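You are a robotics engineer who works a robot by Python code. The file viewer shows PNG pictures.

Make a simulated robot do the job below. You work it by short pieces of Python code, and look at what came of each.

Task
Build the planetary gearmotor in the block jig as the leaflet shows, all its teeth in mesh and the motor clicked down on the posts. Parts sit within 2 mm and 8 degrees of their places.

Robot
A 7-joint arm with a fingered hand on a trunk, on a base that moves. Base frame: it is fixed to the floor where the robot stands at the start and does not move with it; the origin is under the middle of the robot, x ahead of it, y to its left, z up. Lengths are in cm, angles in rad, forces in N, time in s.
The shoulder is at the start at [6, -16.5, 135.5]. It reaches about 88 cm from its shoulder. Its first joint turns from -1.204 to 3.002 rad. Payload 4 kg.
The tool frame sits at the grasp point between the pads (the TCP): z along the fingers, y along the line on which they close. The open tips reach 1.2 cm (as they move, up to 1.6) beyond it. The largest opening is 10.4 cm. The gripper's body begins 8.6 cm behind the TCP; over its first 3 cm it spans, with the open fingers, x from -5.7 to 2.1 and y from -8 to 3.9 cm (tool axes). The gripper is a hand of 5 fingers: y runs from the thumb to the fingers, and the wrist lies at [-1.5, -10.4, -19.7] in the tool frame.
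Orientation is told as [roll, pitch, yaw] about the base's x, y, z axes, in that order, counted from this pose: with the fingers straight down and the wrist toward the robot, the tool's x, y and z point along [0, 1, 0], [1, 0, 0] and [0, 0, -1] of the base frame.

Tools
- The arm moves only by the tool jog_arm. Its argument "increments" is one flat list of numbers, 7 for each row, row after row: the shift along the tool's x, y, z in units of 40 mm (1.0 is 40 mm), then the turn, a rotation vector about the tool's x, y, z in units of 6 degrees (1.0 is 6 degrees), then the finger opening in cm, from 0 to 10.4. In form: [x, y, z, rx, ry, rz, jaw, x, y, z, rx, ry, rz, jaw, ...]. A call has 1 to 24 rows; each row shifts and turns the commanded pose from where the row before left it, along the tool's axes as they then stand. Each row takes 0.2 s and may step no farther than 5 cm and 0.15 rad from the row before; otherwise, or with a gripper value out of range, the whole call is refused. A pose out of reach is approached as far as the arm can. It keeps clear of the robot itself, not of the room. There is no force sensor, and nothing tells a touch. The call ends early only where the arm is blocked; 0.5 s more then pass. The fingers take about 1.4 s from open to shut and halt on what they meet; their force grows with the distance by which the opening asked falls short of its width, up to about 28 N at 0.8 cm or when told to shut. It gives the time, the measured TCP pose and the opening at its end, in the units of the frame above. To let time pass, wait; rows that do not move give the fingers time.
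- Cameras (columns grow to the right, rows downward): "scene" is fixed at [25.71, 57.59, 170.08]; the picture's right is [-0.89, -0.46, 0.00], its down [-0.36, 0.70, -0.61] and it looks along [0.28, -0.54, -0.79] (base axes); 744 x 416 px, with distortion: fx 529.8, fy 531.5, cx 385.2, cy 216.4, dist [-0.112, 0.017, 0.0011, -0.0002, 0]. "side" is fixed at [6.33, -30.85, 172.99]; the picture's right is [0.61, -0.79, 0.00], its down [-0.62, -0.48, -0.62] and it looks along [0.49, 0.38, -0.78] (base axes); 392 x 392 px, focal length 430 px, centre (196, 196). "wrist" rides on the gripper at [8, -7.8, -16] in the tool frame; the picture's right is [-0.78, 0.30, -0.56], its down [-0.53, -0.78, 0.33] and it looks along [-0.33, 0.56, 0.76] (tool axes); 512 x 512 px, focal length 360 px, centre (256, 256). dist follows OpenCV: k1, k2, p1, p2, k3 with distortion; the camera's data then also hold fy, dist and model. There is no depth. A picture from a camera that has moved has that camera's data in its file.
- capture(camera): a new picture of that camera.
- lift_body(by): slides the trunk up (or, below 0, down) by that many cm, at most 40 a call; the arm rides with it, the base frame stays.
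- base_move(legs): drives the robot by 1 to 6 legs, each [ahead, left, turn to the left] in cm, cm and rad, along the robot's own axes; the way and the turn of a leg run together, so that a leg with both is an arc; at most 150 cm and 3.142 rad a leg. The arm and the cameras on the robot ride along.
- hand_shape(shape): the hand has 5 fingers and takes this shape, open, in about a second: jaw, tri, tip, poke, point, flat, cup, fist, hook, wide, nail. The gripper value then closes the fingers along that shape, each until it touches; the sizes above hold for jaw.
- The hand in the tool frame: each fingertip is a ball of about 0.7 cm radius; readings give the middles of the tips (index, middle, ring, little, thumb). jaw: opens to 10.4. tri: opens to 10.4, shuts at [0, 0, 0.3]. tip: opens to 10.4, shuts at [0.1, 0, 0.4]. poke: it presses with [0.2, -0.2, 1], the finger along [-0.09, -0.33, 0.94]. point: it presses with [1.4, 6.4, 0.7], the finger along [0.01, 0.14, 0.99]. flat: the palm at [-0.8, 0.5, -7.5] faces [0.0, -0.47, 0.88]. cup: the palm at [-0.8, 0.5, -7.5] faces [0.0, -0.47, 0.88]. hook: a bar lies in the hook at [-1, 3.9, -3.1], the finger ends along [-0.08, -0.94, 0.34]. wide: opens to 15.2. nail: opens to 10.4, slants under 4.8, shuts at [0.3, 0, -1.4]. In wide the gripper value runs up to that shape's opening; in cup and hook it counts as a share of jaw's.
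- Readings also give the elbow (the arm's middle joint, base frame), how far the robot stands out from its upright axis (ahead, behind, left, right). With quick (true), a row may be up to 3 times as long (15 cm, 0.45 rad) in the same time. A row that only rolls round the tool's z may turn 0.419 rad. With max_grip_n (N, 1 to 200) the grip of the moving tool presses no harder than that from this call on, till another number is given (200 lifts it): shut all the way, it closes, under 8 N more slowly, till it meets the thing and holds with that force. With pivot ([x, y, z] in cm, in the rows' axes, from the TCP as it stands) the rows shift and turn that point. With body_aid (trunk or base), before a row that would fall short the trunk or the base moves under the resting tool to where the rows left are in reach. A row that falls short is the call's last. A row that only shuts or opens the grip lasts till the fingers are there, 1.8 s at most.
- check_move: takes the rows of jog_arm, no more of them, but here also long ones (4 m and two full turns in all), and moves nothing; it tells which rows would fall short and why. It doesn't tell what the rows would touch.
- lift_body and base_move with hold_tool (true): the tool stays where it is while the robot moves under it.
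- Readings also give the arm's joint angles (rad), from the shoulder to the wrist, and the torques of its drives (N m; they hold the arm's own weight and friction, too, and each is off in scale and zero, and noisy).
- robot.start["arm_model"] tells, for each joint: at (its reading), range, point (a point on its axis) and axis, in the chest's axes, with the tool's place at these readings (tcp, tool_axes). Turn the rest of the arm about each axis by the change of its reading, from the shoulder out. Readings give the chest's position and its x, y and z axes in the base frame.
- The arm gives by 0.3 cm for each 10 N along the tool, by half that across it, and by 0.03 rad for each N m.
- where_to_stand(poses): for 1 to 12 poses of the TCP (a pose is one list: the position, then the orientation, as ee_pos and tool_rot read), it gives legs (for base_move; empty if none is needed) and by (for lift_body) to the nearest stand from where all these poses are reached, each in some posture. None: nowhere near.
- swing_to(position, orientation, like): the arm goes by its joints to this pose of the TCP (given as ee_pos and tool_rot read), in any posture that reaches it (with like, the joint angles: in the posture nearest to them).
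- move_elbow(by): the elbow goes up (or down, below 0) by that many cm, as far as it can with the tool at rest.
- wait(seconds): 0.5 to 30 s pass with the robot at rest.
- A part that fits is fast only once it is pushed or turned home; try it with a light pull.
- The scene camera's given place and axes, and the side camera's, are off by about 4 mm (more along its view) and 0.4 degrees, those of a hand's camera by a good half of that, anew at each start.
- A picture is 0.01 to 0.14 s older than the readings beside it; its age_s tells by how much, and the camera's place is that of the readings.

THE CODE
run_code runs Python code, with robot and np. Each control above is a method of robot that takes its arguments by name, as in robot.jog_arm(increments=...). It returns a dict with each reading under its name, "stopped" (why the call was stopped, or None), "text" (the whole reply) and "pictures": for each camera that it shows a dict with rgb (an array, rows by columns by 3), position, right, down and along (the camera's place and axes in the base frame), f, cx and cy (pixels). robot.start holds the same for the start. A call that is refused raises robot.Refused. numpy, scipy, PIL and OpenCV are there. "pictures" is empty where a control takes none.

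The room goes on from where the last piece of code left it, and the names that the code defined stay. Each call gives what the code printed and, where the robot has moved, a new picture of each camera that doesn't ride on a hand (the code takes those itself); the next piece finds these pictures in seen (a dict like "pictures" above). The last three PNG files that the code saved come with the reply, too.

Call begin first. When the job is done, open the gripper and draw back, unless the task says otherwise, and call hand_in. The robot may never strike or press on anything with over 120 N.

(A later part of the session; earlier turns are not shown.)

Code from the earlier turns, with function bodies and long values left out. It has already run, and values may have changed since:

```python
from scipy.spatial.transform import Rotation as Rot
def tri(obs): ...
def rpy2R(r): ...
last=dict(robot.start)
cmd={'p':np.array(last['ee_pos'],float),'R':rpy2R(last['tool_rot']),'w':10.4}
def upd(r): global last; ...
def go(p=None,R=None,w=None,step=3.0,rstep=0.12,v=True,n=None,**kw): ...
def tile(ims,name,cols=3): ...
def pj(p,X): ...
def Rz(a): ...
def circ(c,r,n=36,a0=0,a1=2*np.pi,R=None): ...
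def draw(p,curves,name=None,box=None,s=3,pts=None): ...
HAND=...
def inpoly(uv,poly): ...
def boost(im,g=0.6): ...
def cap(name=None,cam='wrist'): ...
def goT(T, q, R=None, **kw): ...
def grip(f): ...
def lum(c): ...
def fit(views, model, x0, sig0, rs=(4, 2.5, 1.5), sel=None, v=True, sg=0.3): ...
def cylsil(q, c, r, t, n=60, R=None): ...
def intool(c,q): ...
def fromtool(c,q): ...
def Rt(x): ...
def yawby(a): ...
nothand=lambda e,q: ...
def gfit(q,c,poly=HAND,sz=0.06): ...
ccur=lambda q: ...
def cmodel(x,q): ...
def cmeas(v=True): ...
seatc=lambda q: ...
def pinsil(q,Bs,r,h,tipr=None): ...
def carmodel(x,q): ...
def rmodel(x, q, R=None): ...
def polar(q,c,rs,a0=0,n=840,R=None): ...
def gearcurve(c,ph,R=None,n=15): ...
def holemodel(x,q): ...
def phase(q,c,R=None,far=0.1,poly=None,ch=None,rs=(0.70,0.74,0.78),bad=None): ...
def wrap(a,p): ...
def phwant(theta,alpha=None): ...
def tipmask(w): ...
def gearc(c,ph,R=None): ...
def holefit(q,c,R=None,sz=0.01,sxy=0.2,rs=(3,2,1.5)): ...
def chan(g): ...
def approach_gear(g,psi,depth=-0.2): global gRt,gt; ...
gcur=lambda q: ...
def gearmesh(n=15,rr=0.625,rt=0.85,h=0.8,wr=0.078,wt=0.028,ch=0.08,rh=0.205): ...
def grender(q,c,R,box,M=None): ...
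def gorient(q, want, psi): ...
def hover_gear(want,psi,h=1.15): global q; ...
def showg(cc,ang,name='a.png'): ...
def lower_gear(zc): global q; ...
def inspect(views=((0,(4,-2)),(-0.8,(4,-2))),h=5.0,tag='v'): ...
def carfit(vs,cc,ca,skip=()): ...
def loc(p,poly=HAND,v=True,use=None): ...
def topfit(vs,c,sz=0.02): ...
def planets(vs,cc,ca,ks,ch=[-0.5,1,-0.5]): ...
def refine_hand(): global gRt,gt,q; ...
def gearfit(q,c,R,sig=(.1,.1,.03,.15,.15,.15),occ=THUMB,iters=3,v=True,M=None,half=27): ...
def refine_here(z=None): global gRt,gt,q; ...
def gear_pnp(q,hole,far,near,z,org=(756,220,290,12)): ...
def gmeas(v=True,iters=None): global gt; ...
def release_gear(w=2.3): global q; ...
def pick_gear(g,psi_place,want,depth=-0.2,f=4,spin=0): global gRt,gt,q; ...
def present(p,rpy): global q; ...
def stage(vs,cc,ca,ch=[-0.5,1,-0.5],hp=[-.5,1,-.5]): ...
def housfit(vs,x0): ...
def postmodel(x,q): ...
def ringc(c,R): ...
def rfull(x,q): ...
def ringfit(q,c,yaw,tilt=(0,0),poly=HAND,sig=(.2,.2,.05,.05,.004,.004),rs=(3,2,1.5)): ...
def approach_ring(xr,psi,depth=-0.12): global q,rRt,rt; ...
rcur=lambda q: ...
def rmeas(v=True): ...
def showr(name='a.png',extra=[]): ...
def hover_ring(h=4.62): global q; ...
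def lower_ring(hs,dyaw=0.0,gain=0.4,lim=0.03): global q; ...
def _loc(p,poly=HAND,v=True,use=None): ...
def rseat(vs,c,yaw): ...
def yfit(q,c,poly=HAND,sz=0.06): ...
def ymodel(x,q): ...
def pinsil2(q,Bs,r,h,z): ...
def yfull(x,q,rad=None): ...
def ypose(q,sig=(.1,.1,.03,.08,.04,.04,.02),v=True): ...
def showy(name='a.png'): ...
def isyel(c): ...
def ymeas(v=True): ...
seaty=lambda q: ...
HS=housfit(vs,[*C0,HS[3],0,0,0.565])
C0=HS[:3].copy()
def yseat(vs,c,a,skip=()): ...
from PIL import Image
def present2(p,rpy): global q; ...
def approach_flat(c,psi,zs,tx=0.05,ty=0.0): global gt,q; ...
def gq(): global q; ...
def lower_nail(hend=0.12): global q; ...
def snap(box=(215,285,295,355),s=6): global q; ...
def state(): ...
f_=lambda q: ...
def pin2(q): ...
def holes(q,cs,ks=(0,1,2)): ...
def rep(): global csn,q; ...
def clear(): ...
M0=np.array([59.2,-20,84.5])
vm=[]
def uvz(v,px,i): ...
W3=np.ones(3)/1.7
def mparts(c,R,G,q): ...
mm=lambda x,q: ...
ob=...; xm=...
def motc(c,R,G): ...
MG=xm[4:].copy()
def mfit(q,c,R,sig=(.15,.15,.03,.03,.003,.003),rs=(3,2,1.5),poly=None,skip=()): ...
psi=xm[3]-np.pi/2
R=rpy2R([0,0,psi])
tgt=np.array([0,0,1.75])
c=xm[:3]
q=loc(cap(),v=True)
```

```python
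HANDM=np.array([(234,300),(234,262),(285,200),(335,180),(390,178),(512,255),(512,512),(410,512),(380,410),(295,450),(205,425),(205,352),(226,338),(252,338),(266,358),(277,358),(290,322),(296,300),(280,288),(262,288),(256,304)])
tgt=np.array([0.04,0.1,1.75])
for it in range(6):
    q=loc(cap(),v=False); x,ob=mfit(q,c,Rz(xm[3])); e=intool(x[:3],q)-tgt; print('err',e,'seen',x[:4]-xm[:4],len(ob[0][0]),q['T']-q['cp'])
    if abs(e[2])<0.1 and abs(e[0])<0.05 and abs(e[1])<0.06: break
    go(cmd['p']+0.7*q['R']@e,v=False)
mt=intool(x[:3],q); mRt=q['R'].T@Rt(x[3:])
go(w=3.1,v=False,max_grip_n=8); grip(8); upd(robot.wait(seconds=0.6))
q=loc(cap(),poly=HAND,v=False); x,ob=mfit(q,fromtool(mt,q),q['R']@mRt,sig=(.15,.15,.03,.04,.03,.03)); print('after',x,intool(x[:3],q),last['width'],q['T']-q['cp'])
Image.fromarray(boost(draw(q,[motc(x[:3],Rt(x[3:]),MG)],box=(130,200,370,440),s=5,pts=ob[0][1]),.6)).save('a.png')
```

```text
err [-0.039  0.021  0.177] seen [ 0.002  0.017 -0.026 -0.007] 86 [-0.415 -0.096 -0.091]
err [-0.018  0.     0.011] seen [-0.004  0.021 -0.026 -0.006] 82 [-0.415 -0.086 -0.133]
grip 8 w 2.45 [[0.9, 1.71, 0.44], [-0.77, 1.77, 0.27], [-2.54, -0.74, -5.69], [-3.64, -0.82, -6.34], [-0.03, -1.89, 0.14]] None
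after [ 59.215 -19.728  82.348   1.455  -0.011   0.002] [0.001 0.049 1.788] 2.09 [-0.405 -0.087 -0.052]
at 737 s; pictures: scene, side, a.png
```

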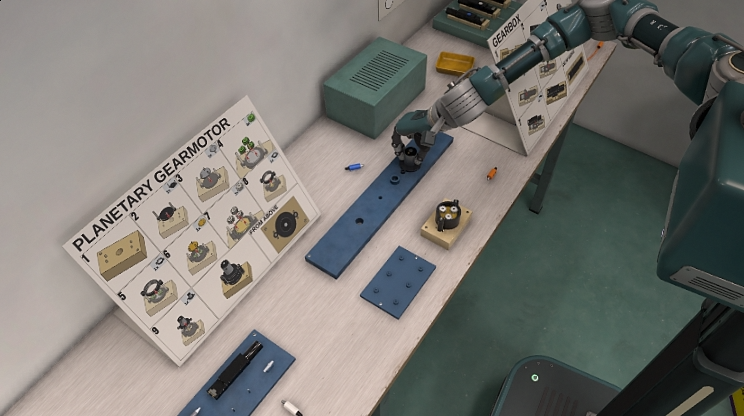

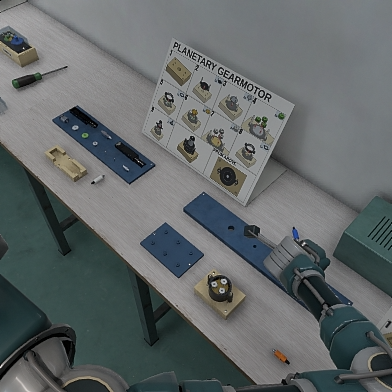

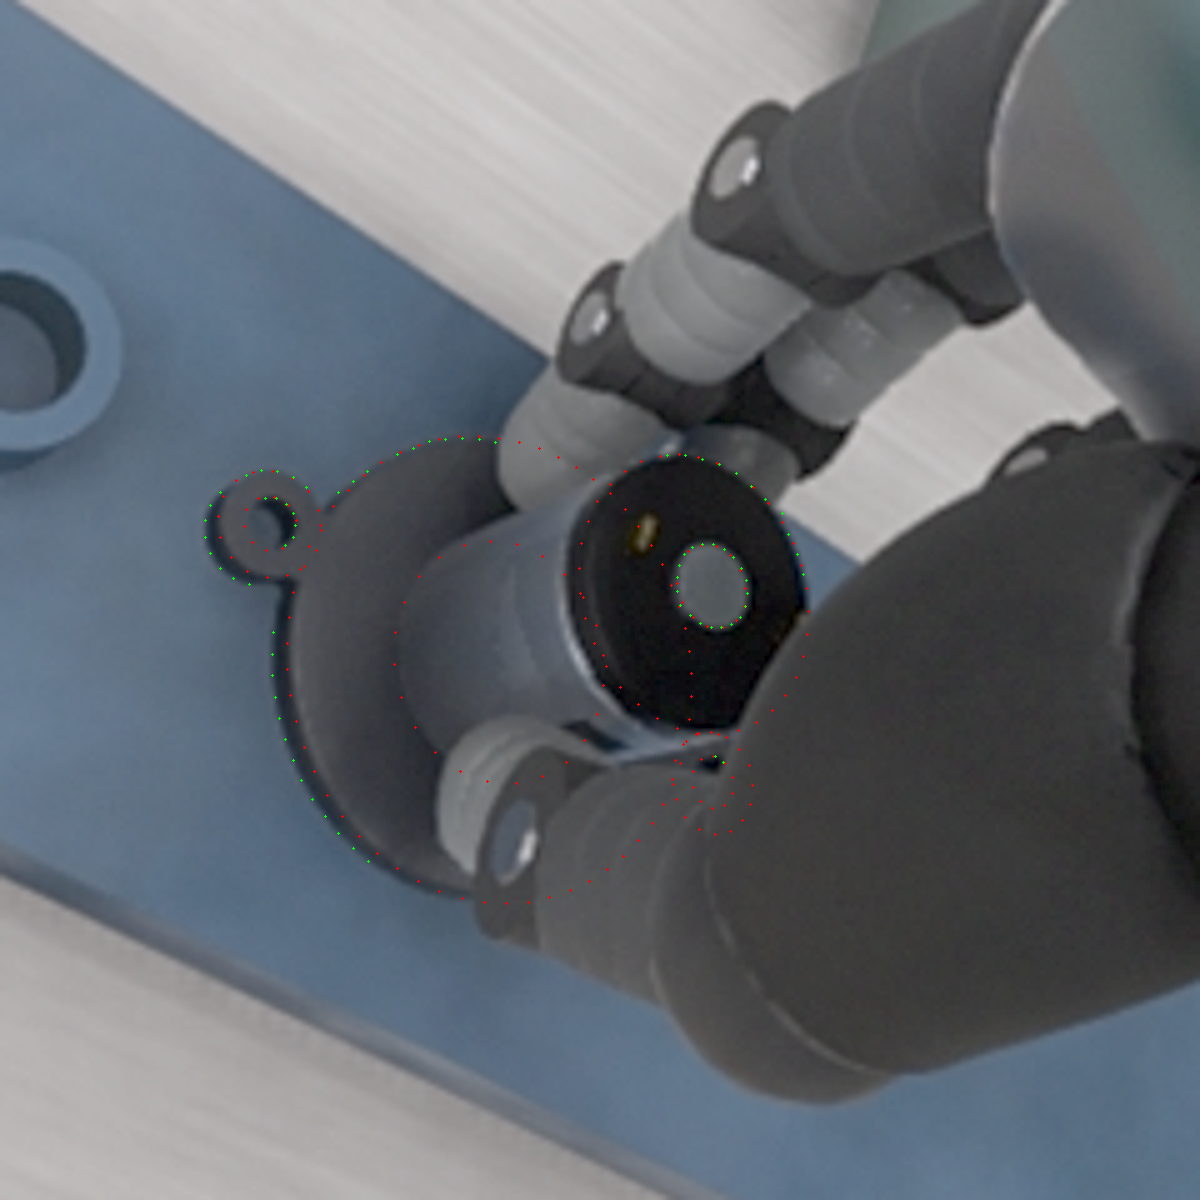

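```python
HANDL=np.array([(165,290),(200,280),(234,262),(285,200),(335,180),(390,178),(512,255),(512,512),(410,512),(380,410),(295,450),(205,425),(175,370)])
HANDM=np.array([(226,304),(226,280),(240,250),(285,200),(335,180),(390,178),(512,255),(512,512),(410,512),(380,410),(295,450),(222,425),(222,380),(214,362),(222,341),(250,341),(254,349),(274,349),(289,322),(296,300),(284,288),(262,286),(248,298)])
mt=intool(x[:3],q); mRt=q['R'].T@Rt(x[3:]); mt0=mt.copy()
def mmeas(v=True,sig=(.08,.08,.02,.03,.03,.03),upd_=False):
    global mt,mRt
    q=loc(cap(),poly=HANDL,v=False); c=fromtool(mt,q); R=q['R']@mRt
    x,ob=mfit(q,c,R,sig=sig,rs=(2.5,1.5,1.2)); q['x']=x; q['c']=c; q['ob']=ob[0][1]; q['mR']=R; q['yaw']=np.arctan2(R[1,0]-R[0,1],R[0,0]+R[1,1])
    if v: print('off',c-C0,'yaw %.3f'%(q['yaw']-HS[3]),'| seen',x[:3]-C0,'yaw %.3f'%(x[3]-HS[3]),'tilt',x[4:],len(q['ob']),'in',intool(x[:3],q),'T-cmd',q['T']-q['cp'],'w',last['width'])
    if upd_: mt=intool(x[:3],q); mRt=q['R'].T@Rt(x[3:])
    return q
def showm(name='a.png',extra=[]):
    Image.fromarray(boost(draw(q,[motc(q['x'][:3],Rt(q['x'][3:]),MG)]+extra,box=(130,220,330,420),s=6,pts=q['ob']),.6)).save(name)
go(cmd['p']+[0,0,0.5],step=0.15,v=False); q=mmeas()
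go(cmd['p']+[0,0,1.5],step=0.4,v=False); q=mmeas()
go([cmd['p'][0],cmd['p'][1],91],step=1.2,v=False); go([47,-17,91],step=1.5,v=False); upd(robot.wait(seconds=0.7)); q=mmeas(upd_=True); q=mmeas(upd_=True); showm()
```

```text
off [ 14.146 -11.792  -0.717] yaw -0.013 | seen [ 14.134 -11.802  -0.726] yaw 0.005 tilt [-0.002  0.006] 79 in [-0.011  0.039  1.797] T-cmd [-0.461 -0.141 -0.217] w 2.17
off [ 14.103 -11.837   0.811] yaw -0.013 | seen [ 14.056 -11.882   0.819] yaw 0.001 tilt [-0.02   0.015] 62 in [-0.05   0.007  1.781] T-cmd [-0.503 -0.187 -0.189] w 2.17
off [ 1.508 -9.077  5.691] yaw -0.014 | seen [ 1.474 -9.105  5.687] yaw -0.006 tilt [-0.01   0.014] 78 in [-0.031  0.018  1.792] T-cmd [-0.527 -0.052 -0.121] w 2.3
off [ 1.473 -9.105  5.689] yaw -0.006 | seen [ 1.474 -9.105  5.686] yaw -0.006 tilt [-0.009  0.014] 78 in [-0.032  0.019  1.795] T-cmd [-0.527 -0.051 -0.119] w 2.3
at 743 s; pictures: scene, side, a.png
```

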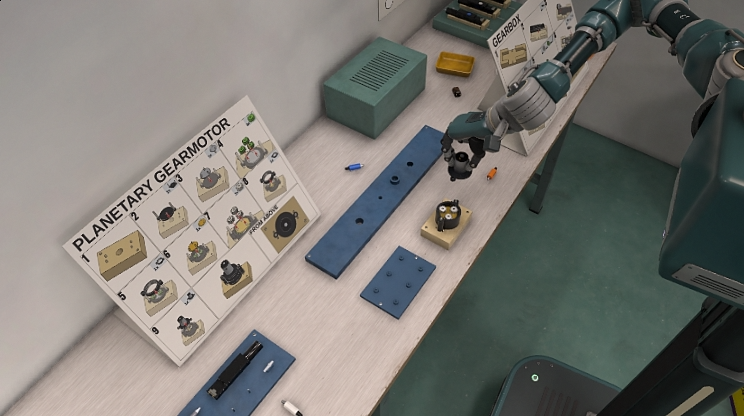

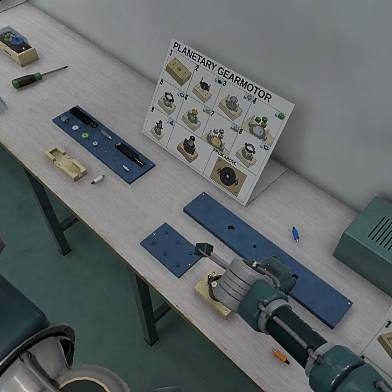

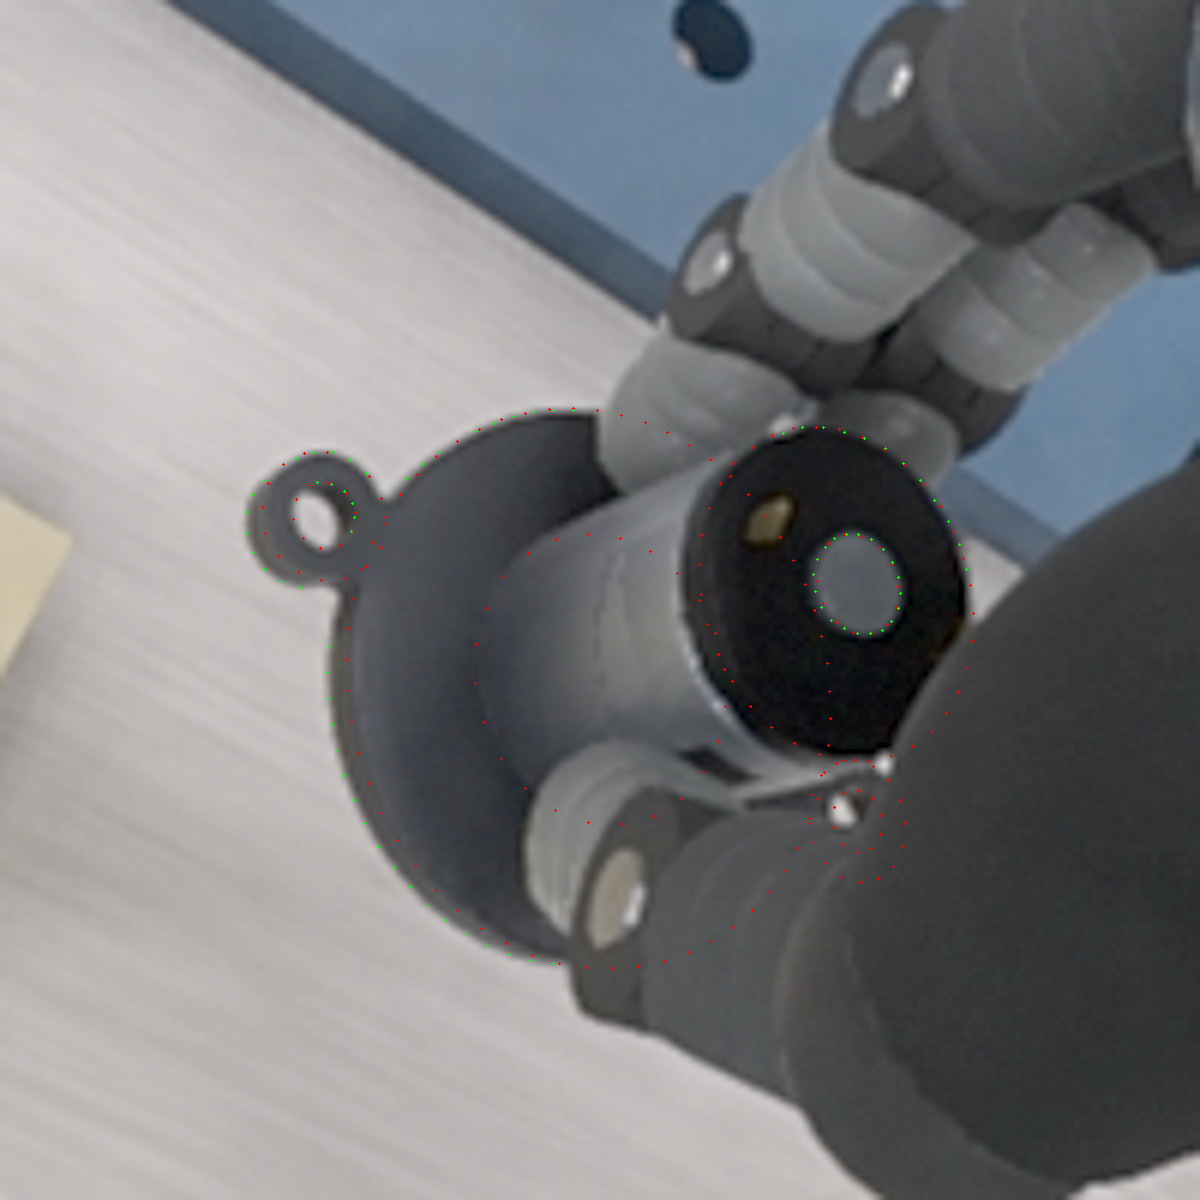

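```python
CM=np.array([45.014,-8.0,83.40])
def postc():
    return np.vstack([CM+s*3.1*Rz(HS[3])[:,0]+np.array([0,0,1.])*np.linspace(2.36,3.2,6)[:,None] for s in (1,-1)])
Rw=Rz(HS[3])@mRt.T; off=np.array([-0.5,-0.05,-0.12]); T=CM+[0,0,4.2]-Rw@mt
go([T[0]-off[0],T[1]-off[1],91],Rw,step=1.5,rstep=0.05,v=False); go(T-off+[0,0,0.6],step=0.5,v=False)
q=mmeas(); goT(T,q,Rw,v=False); q=mmeas()
for it in range(6):
    e=CM+[0,0,4.2]-(q['c']+q['x'][:3])/2; ye=(q['yaw']+q['x'][3])/2-HS[3]
    if np.linalg.norm(e[:2])<0.035 and abs(ye)<0.006: break
    go(cmd['p']+0.7*e,yawby(-ye*0.8),v=False); q=mmeas()
showm(extra=[postc()])
```

```text
off [ 0.064 -0.083  4.736] yaw 0.001 | seen [ 0.047 -0.082  4.738] yaw 0.002 tilt [0.003 0.001] 64 in [-0.032  0.002  1.792] T-cmd [-0.436 -0.124 -0.184] w 2.3
off [-0.045  0.051  4.152] yaw 0.001 | seen [ 0.103 -0.068  3.997] yaw 0.032 tilt [-0.004 -0.022] 65 in [-0.136  0.176  1.952] T-cmd [-0.485 -0.063 -0.232] w 2.3
off [-0.088  0.138  4.197] yaw -0.016 | seen [0.067 0.001 4.018] yaw 0.015 tilt [-0.003 -0.019] 65 in [-0.151  0.186  1.975] T-cmd [-0.504  0.022 -0.275] w 2.3
off [-0.054 -0.012  4.327] yaw -0.016 | seen [-0.078 -0.003  4.332] yaw -0.015 tilt [0.006 0.003] 61 in [-0.026 -0.006  1.79 ] T-cmd [-0.479 -0.072 -0.21 ] w 2.3
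off [0.01  0.113 4.217] yaw -0.004 | seen [ 0.16  -0.013  4.06 ] yaw 0.030 tilt [-0.006 -0.021] 65 in [-0.14   0.179  1.954] T-cmd [-0.461  0.058 -0.229] w 2.3
off [-0.04  -0.021  4.252] yaw -0.012 | seen [-0.063 -0.012  4.257] yaw -0.011 tilt [0.005 0.004] 62 in [-0.025 -0.006  1.79 ] T-cmd [-0.45  -0.036 -0.237] w 2.3
off [ 0.026 -0.074  4.159] yaw -0.004 | seen [ 0.    -0.077  4.163] yaw 0.009 tilt [-0.003 -0.006] 64 in [-0.037 -0.006  1.79 ] T-cmd [-0.424 -0.083 -0.293] w 2.24
off [0.042 0.008 4.184] yaw -0.004 | seen [ 0.029 -0.015  4.184] yaw 0.019 tilt [-0.004 -0.013] 62 in [-0.056  0.008  1.795] T-cmd [-0.399 -0.047 -0.295] w 2.21
at 750 s; pictures: scene, side, a.png
```

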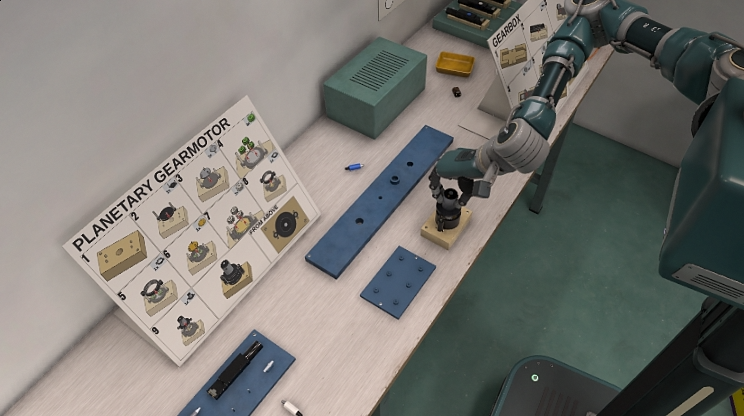

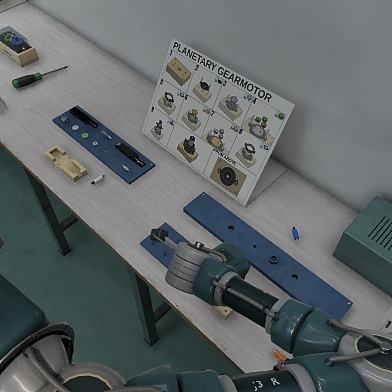

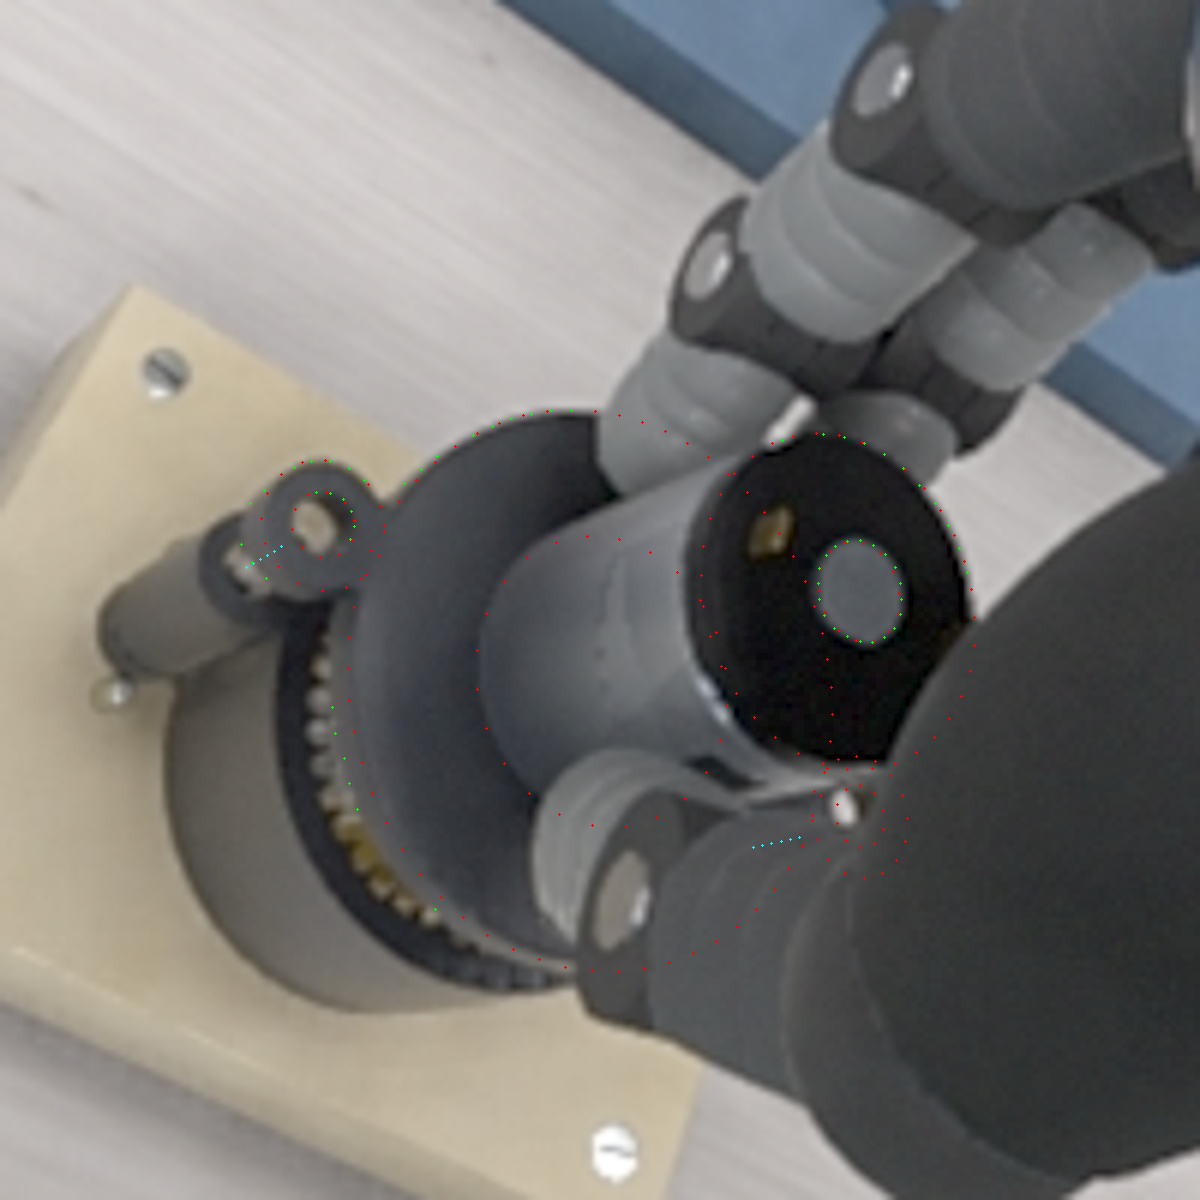

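```python
def mfit(q,c,R,sig=(.15,.15,.03,.03,.003,.003),rs=(3,2,1.5),poly=None,skip=()):
    yaw=np.arctan2(R[1,0]-R[0,1],R[0,0]+R[1,1]); tl=(-R[1,2],R[0,2])
    def m(x,q):
        X,N,pol,val,lab=mparts(x[:3],Rt(x[3:]),MG,q); v=q['position']-X; v[:,2]=0; v/=np.linalg.norm(v,axis=1)[:,None]
        return X,N,pol,val&~((lab<2)&((v*N).sum(1)>np.where(lab==0,0.35,0.6)))
    x,ob=fit([q],m,[*c,yaw,*tl],sig,rs=rs,sel=lambda e,q:~inpoly(e['uv'],HANDM if poly is None else poly),v=False); return x,ob
SG=(.08,.08,.004,.03,.03,.03)
for k in range(2):
    upd(robot.wait(seconds=0.8)); q=mmeas(sig=SG,upd_=True)
for it in range(6):
    x=q['x']; e=CM+[0,0,4.0]-x[:3]; dR=Rz(HS[3])@Rt(x[3:]).T; ang=Rot.from_matrix(dR).as_rotvec()
    if np.linalg.norm(e[:2])<0.035 and abs(ang[2])<0.006 and np.linalg.norm(ang[:2])<0.012 and abs(e[2])<0.1: break
    dR=Rot.from_rotvec(0.8*ang).as_matrix(); go(cmd['p']+0.7*e+(dR-np.eye(3))@(q['T']-x[:3]),dR@cmd['R'],v=False); q=mmeas(sig=SG,upd_=True)
showm(extra=[postc()])
```

```text
off [0.03  0.008 4.182] yaw -0.004 | seen [ 0.014 -0.014  4.182] yaw 0.019 tilt [-0.004 -0.012] 53 in [-0.054  0.004  1.795] T-cmd [-0.411 -0.047 -0.297] w 2.21
off [ 0.012 -0.014  4.188] yaw 0.019 | seen [ 0.011 -0.013  4.188] yaw 0.018 tilt [-0.004 -0.012] 53 in [-0.054  0.004  1.795] T-cmd [-0.413 -0.047 -0.291] w 2.21
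off [ 0.034 -0.034  4.09 ] yaw 0.002 | seen [ 0.033 -0.015  4.09 ] yaw -0.016 tilt [0.003 0.01 ] 53 in [-0.035  0.001  1.794] T-cmd [-0.376 -0.075 -0.257] w 2.33
off [-0.043  0.039  4.007] yaw -0.007 | seen [-0.048  0.043  4.007] yaw -0.009 tilt [0.001 0.002] 53 in [-0.032 -0.005  1.794] T-cmd [-0.432 -0.023 -0.277] w 2.33
off [0.005 0.028 4.03 ] yaw -0.000 | seen [0.006 0.027 4.03 ] yaw -0.000 tilt [0.001 0.002] 53 in [-0.033 -0.004  1.794] T-cmd [-0.409 -0.004 -0.249] w 2.33
off [0.012 0.027 4.021] yaw -0.000 | seen [0.011 0.029 4.021] yaw -0.000 tilt [0.001 0.002] 53 in [-0.032 -0.005  1.794] T-cmd [-0.396  0.02  -0.237] w 2.33
off [-0.034 -0.025  3.981] yaw -0.000 | seen [-0.034 -0.026  3.981] yaw -0.001 tilt [0.002 0.002] 53 in [-0.033 -0.005  1.794] T-cmd [-0.43  -0.009 -0.263] w 2.33
off [-0.09   0.008  4.008] yaw -0.001 | seen [-0.09   0.009  4.008] yaw -0.000 tilt [0.002 0.002] 53 in [-0.031 -0.005  1.793] T-cmd [-0.506  0.01  -0.249] w 2.33
at 754 s; pictures: scene, side, a.png
```

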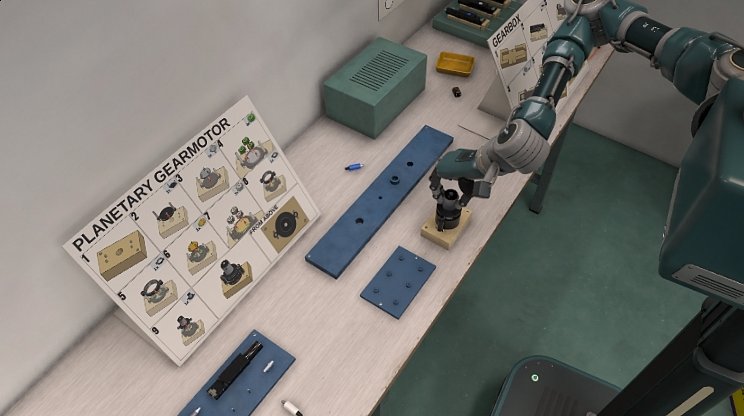

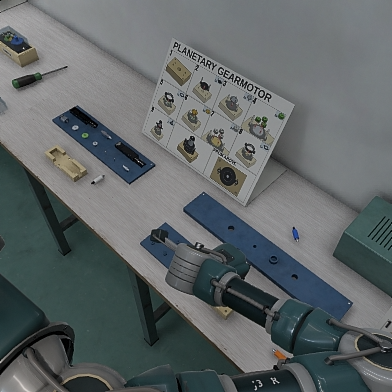

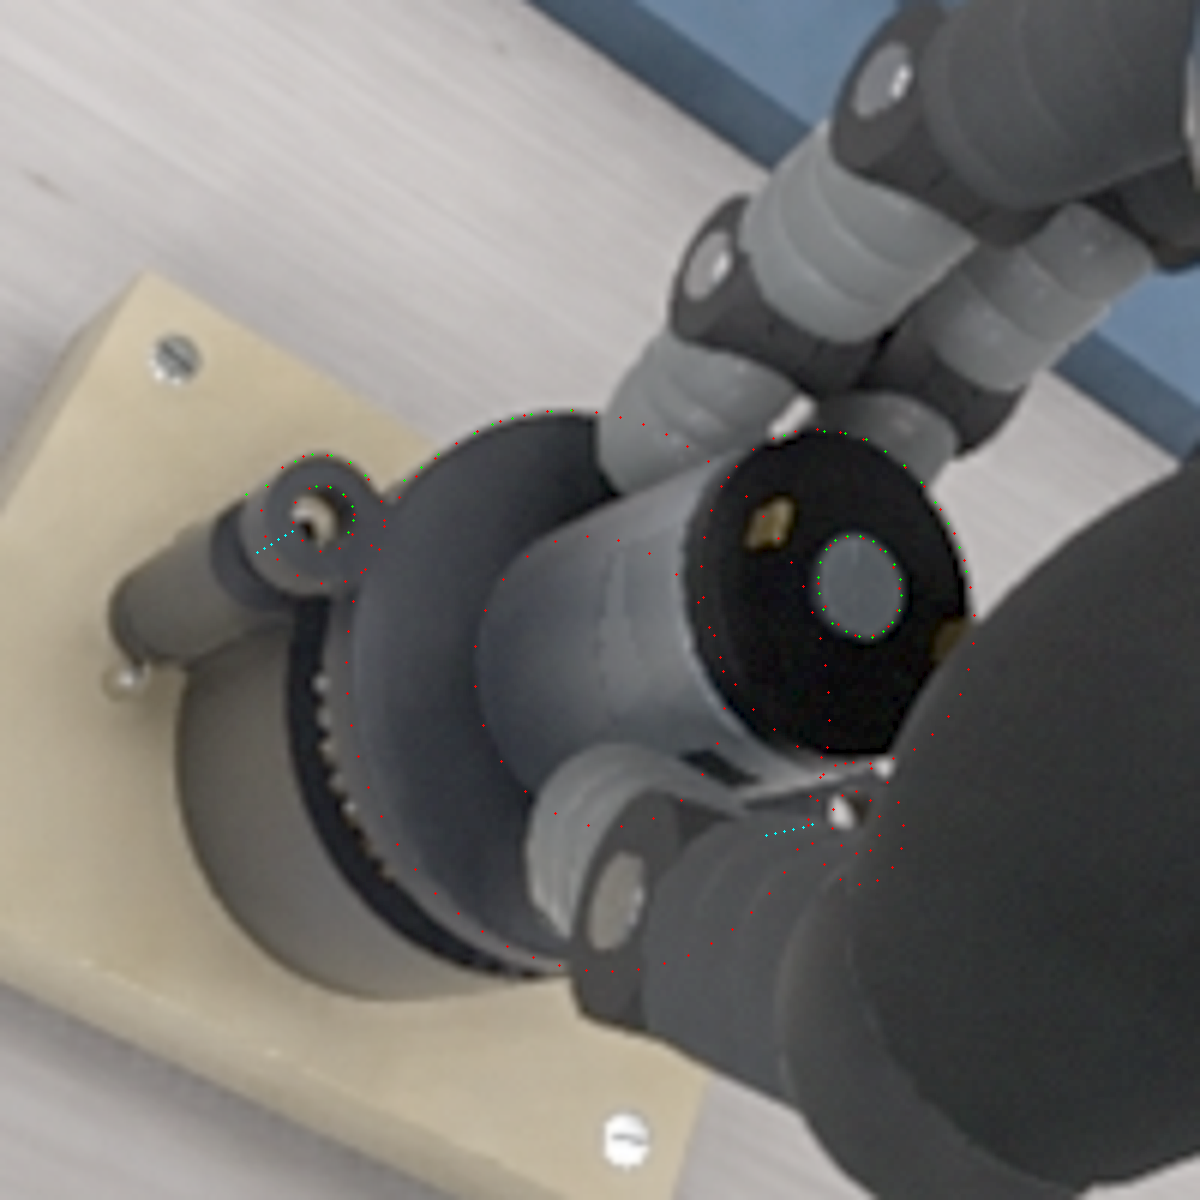

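```python
ims=[]
def lower_m(hs,lim=-0.08,gain=0.5):
    global q
    for h in hs:
        x=q['x']; e=CM+[0,0,h]-x[:3]; e[:2]*=gain; e[2]=max(e[2],-0.17)
        go(cmd['p']+e,v=False); q=mmeas(sig=SG); ims.append(boost(draw(q,[],box=(140,270,300,400),s=3),.6))
        if (q['T']-q['cp'])[2]>lim or np.linalg.norm(q['x'][4:])>0.045: print('resistance'); return False
    return True
lower_m([3.85,3.7,3.58,3.46,3.34,3.22,3.1,2.98,2.86]); tile(ims,'b.png',3); showm(extra=[postc()])
```

```text
off [-0.048  0.007  3.952] yaw -0.001 | seen [-0.048  0.005  3.952] yaw -0.001 tilt [0.001 0.002] 53 in [-0.033 -0.004  1.793] T-cmd [-0.508  0.017 -0.147] w 2.33
off [ 0.051 -0.106  3.728] yaw 0.000 | seen [-0.072 -0.069  3.727] yaw -0.006 tilt [-0.014  0.064] 55 in [-0.008 -0.132  1.791] T-cmd [-0.439 -0.076 -0.202] w 2.18
resistance
at 755 s; pictures: scene, side, b.png, a.png
```

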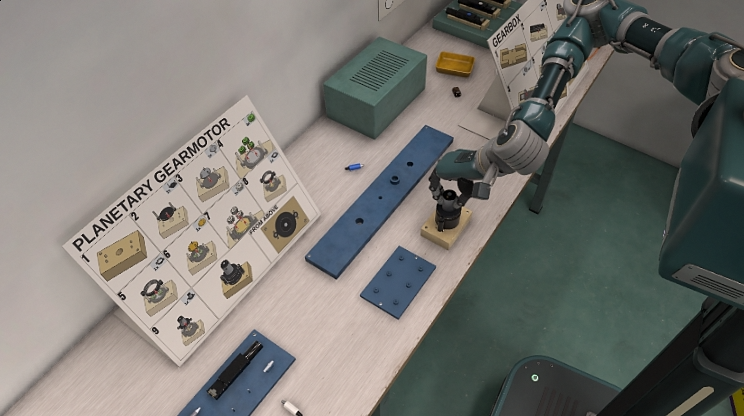

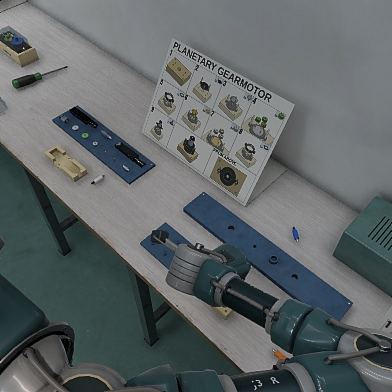

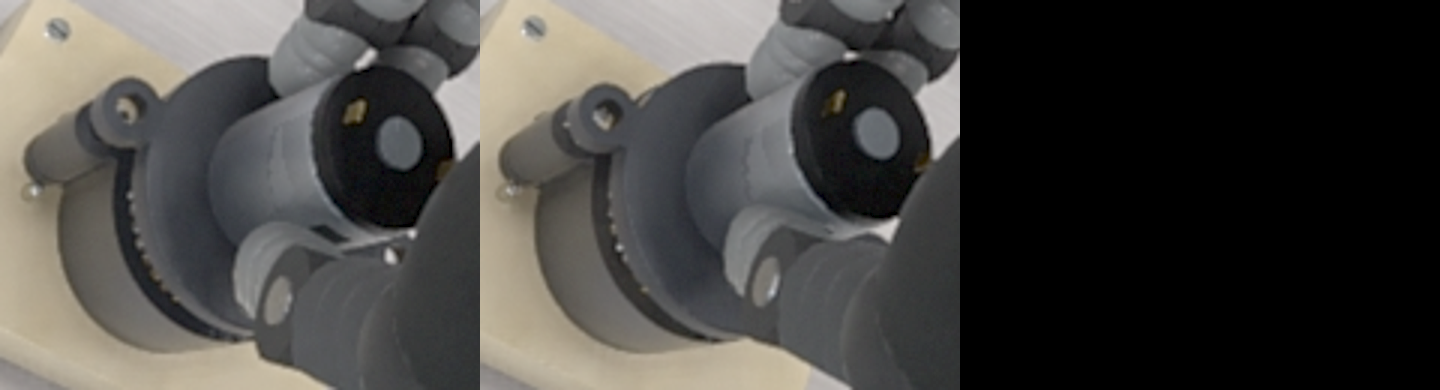

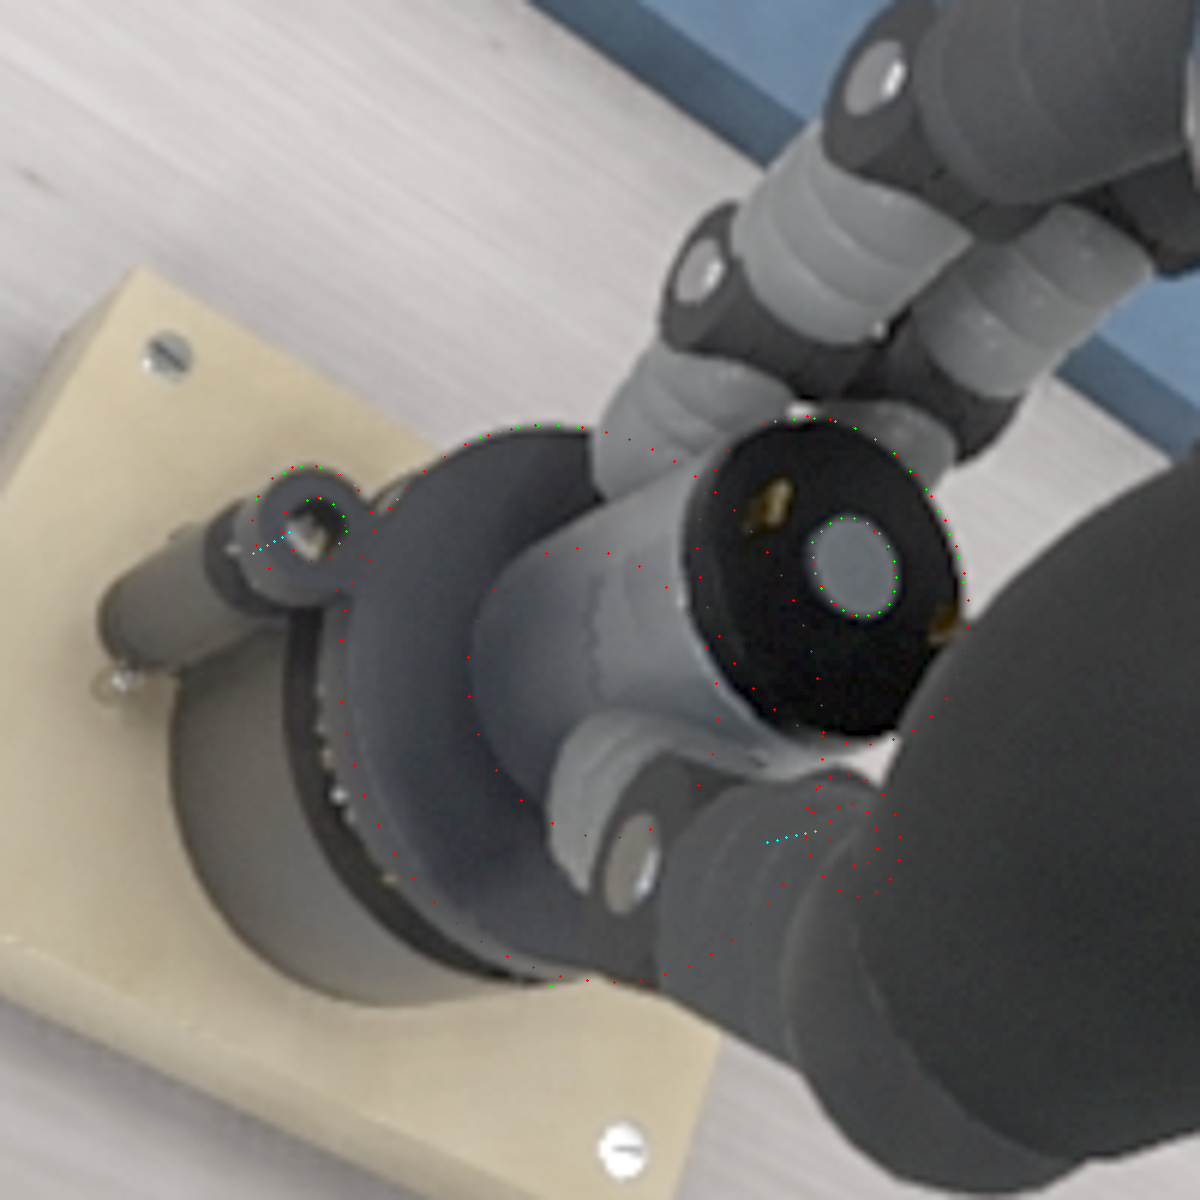

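```python
ims=[]
for k in range(3):
    upd(robot.wait(seconds=0.8)); q=mmeas(sig=(.15,.15,.004,.04,.06,.06),upd_=True); print(last['fingertips']); ims.append(boost(draw(q,[],box=(140,270,300,400),s=3),.6))
tile(ims,'b.png',3)
```

```text
off [ 0.012 -0.14   3.712] yaw 0.000 | seen [-0.197 -0.047  3.711] yaw -0.023 tilt [0.045 0.053] 54 in [ 0.04  -0.223  1.79 ] T-cmd [-0.479 -0.11  -0.218] w 1.78
[[0.75, 1.19, 0.31], [-0.9, 1.64, 0.41], [-2.47, -0.45, -6.44], [-3.64, -0.6, -7.16], [0.16, -1.52, 0.18]]
off [-0.204 -0.025  3.747] yaw -0.023 | seen [-0.286  0.055  3.746] yaw -0.033 tilt [0.064 0.06 ] 54 in [ 0.111 -0.313  1.788] T-cmd [-0.485 -0.088 -0.182] w 1.77
[[0.75, 1.19, 0.31], [-0.84, 1.58, 0.39], [-2.47, -0.45, -6.44], [-3.64, -0.6, -7.16], [0.16, -1.52, 0.18]]
off [-0.288  0.056  3.75 ] yaw -0.033 | seen [-0.286  0.052  3.749] yaw -0.032 tilt [0.063 0.06 ] 53 in [ 0.107 -0.311  1.789] T-cmd [-0.487 -0.088 -0.178] w 1.77
[[0.75, 1.19, 0.31], [-0.84, 1.58, 0.39], [-2.47, -0.45, -6.44], [-3.64, -0.6, -7.16], [0.16, -1.52, 0.18]]
at 760 s; pictures: scene, side, b.png
```

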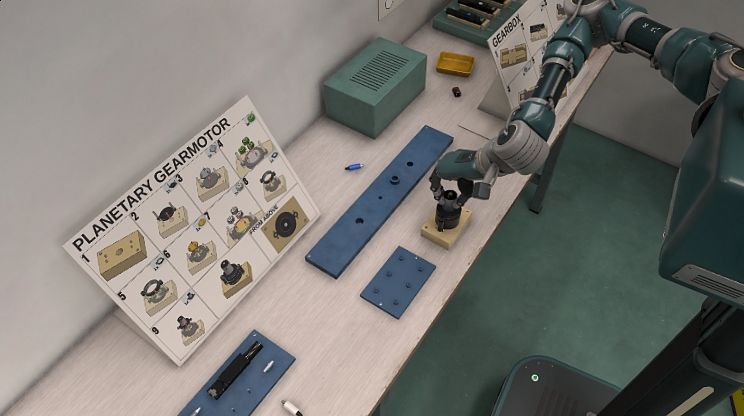

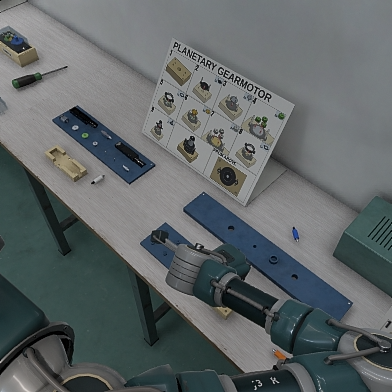

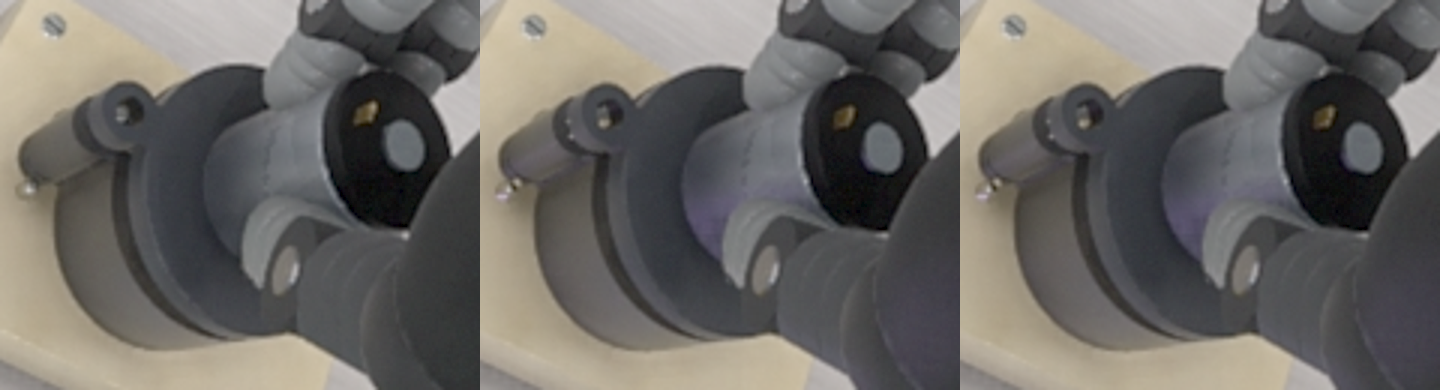

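```python
a=boost(draw(q,[motc(q['x'][:3],Rt(q['x'][3:]),MG),postc(),np.array([fromtool(t,q) for t in last['fingertips']])],box=(150,260,310,400),s=7),.55)
Image.fromarray(a).save('a.png')
s_=cap(cam='scene'); d_=cap(cam='side')
tile([boost(draw(s_,[],box=(420,170,480,245),s=11),.6),boost(draw(d_,[],box=(190,250,250,325),s=11),.6)],'b.png',2)
```

```text
at 760 s; pictures: a.png, b.png
```

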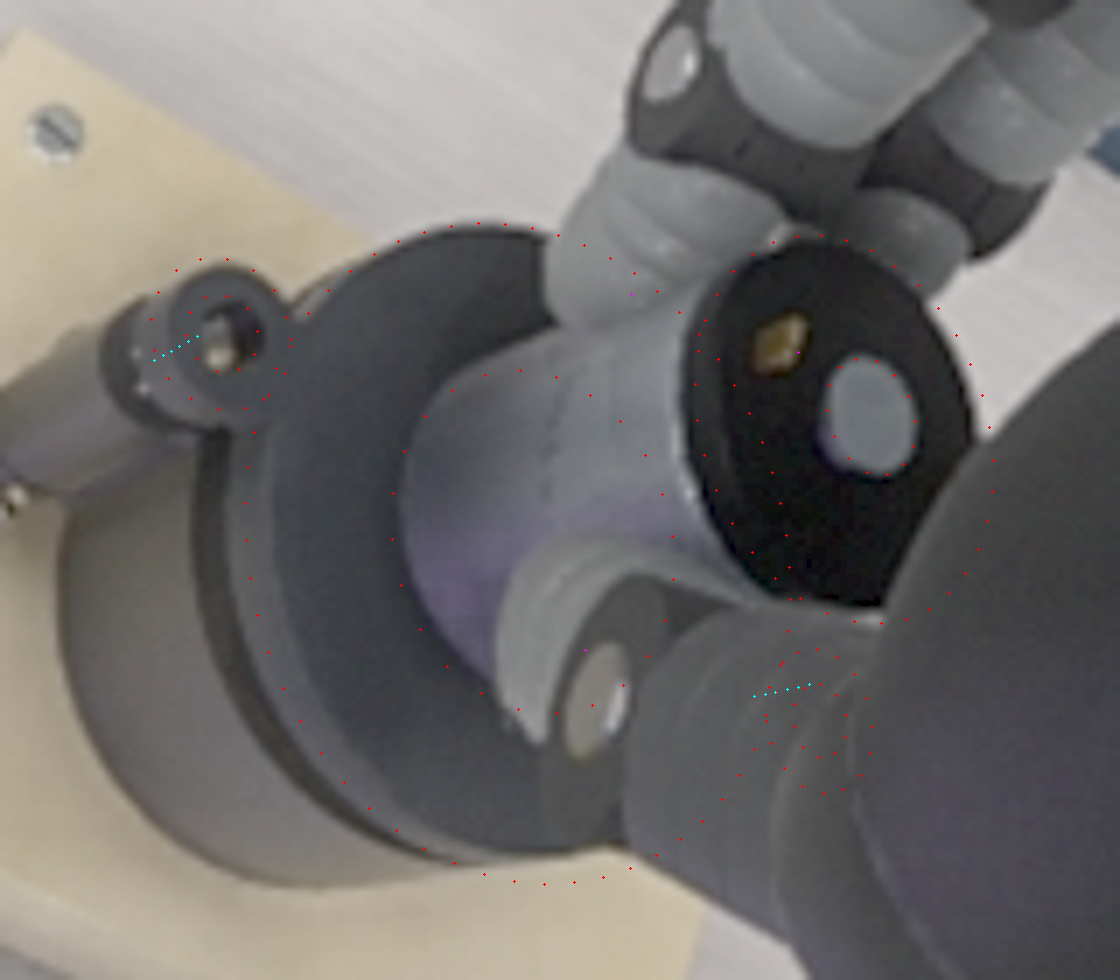

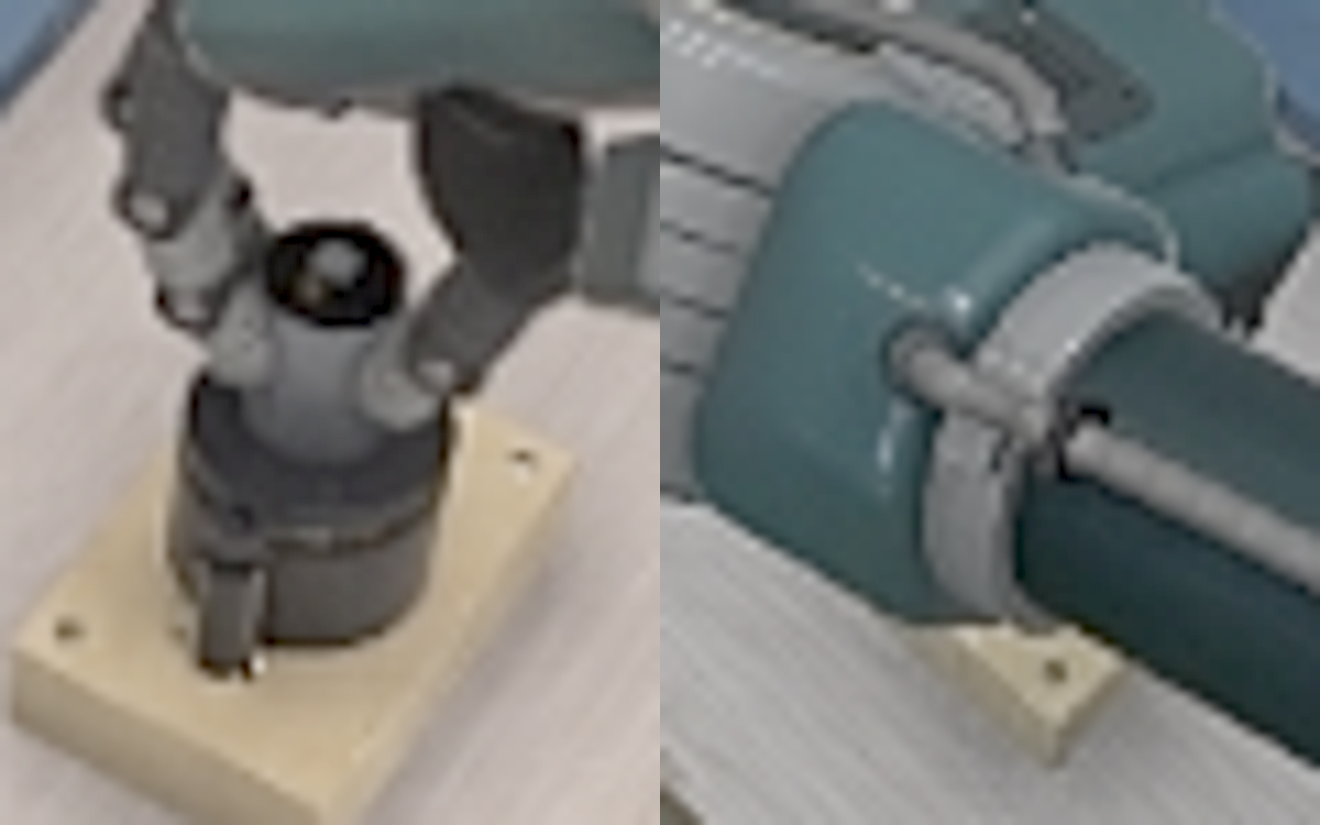

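```python
def mfit2(q,c,R,sig,rs=(3,2,1.5,1.2),near=True):
    yaw=np.arctan2(R[1,0]-R[0,1],R[0,0]+R[1,1]); tl=(-R[1,2],R[0,2])
    def m(x,q):
        X,N,pol,val,lab=mparts(x[:3],Rt(x[3:]),MG,q); v=q['position']-X; v[:,2]=0; v/=np.linalg.norm(v,axis=1)[:,None]
        return X,N,pol,val&~((lab<2)&((v*N).sum(1)>np.where(lab==0,0.35,0.6)))
    x,ob=fit([q],m,[*c,yaw,*tl],sig,rs=rs,sel=lambda e,q:~inpoly(e['uv'],HANDM),v=True); return x,ob
ims=[]
for dz in (0.3,0.6):
    c0=q['x'][:3]; v=c0-q['position']; c1=c0+v/abs(v[2])*dz
    x,ob=mfit2(q,c1,Rt(q['x'][3:]),(.5,.5,.5,.05,.1,.1)); print('rel',x[:3]-C0,'in',intool(x[:3],q))
    ims.append(boost(draw(q,[motc(x[:3],Rt(x[3:]),MG),postc()],box=(150,260,310,400),s=5,pts=ob[0][1]),.55))
tile(ims,'a.png',2)
```

```text
fit [44.964 -8.137 86.664  1.461  0.093  0.065] n 53 med 0.13 sd [0.027 0.024 0.049 0.005 0.006 0.004]
rel [-0.05  -0.147  3.264] in [-0.063 -0.064  2.28 ]
fit [44.967 -8.139 86.66   1.462  0.094  0.065] n 53 med 0.13 sd [0.027 0.024 0.049 0.005 0.006 0.004]
rel [-0.048 -0.149  3.26 ] in [-0.064 -0.062  2.284]
at 760 s; pictures: a.png
```

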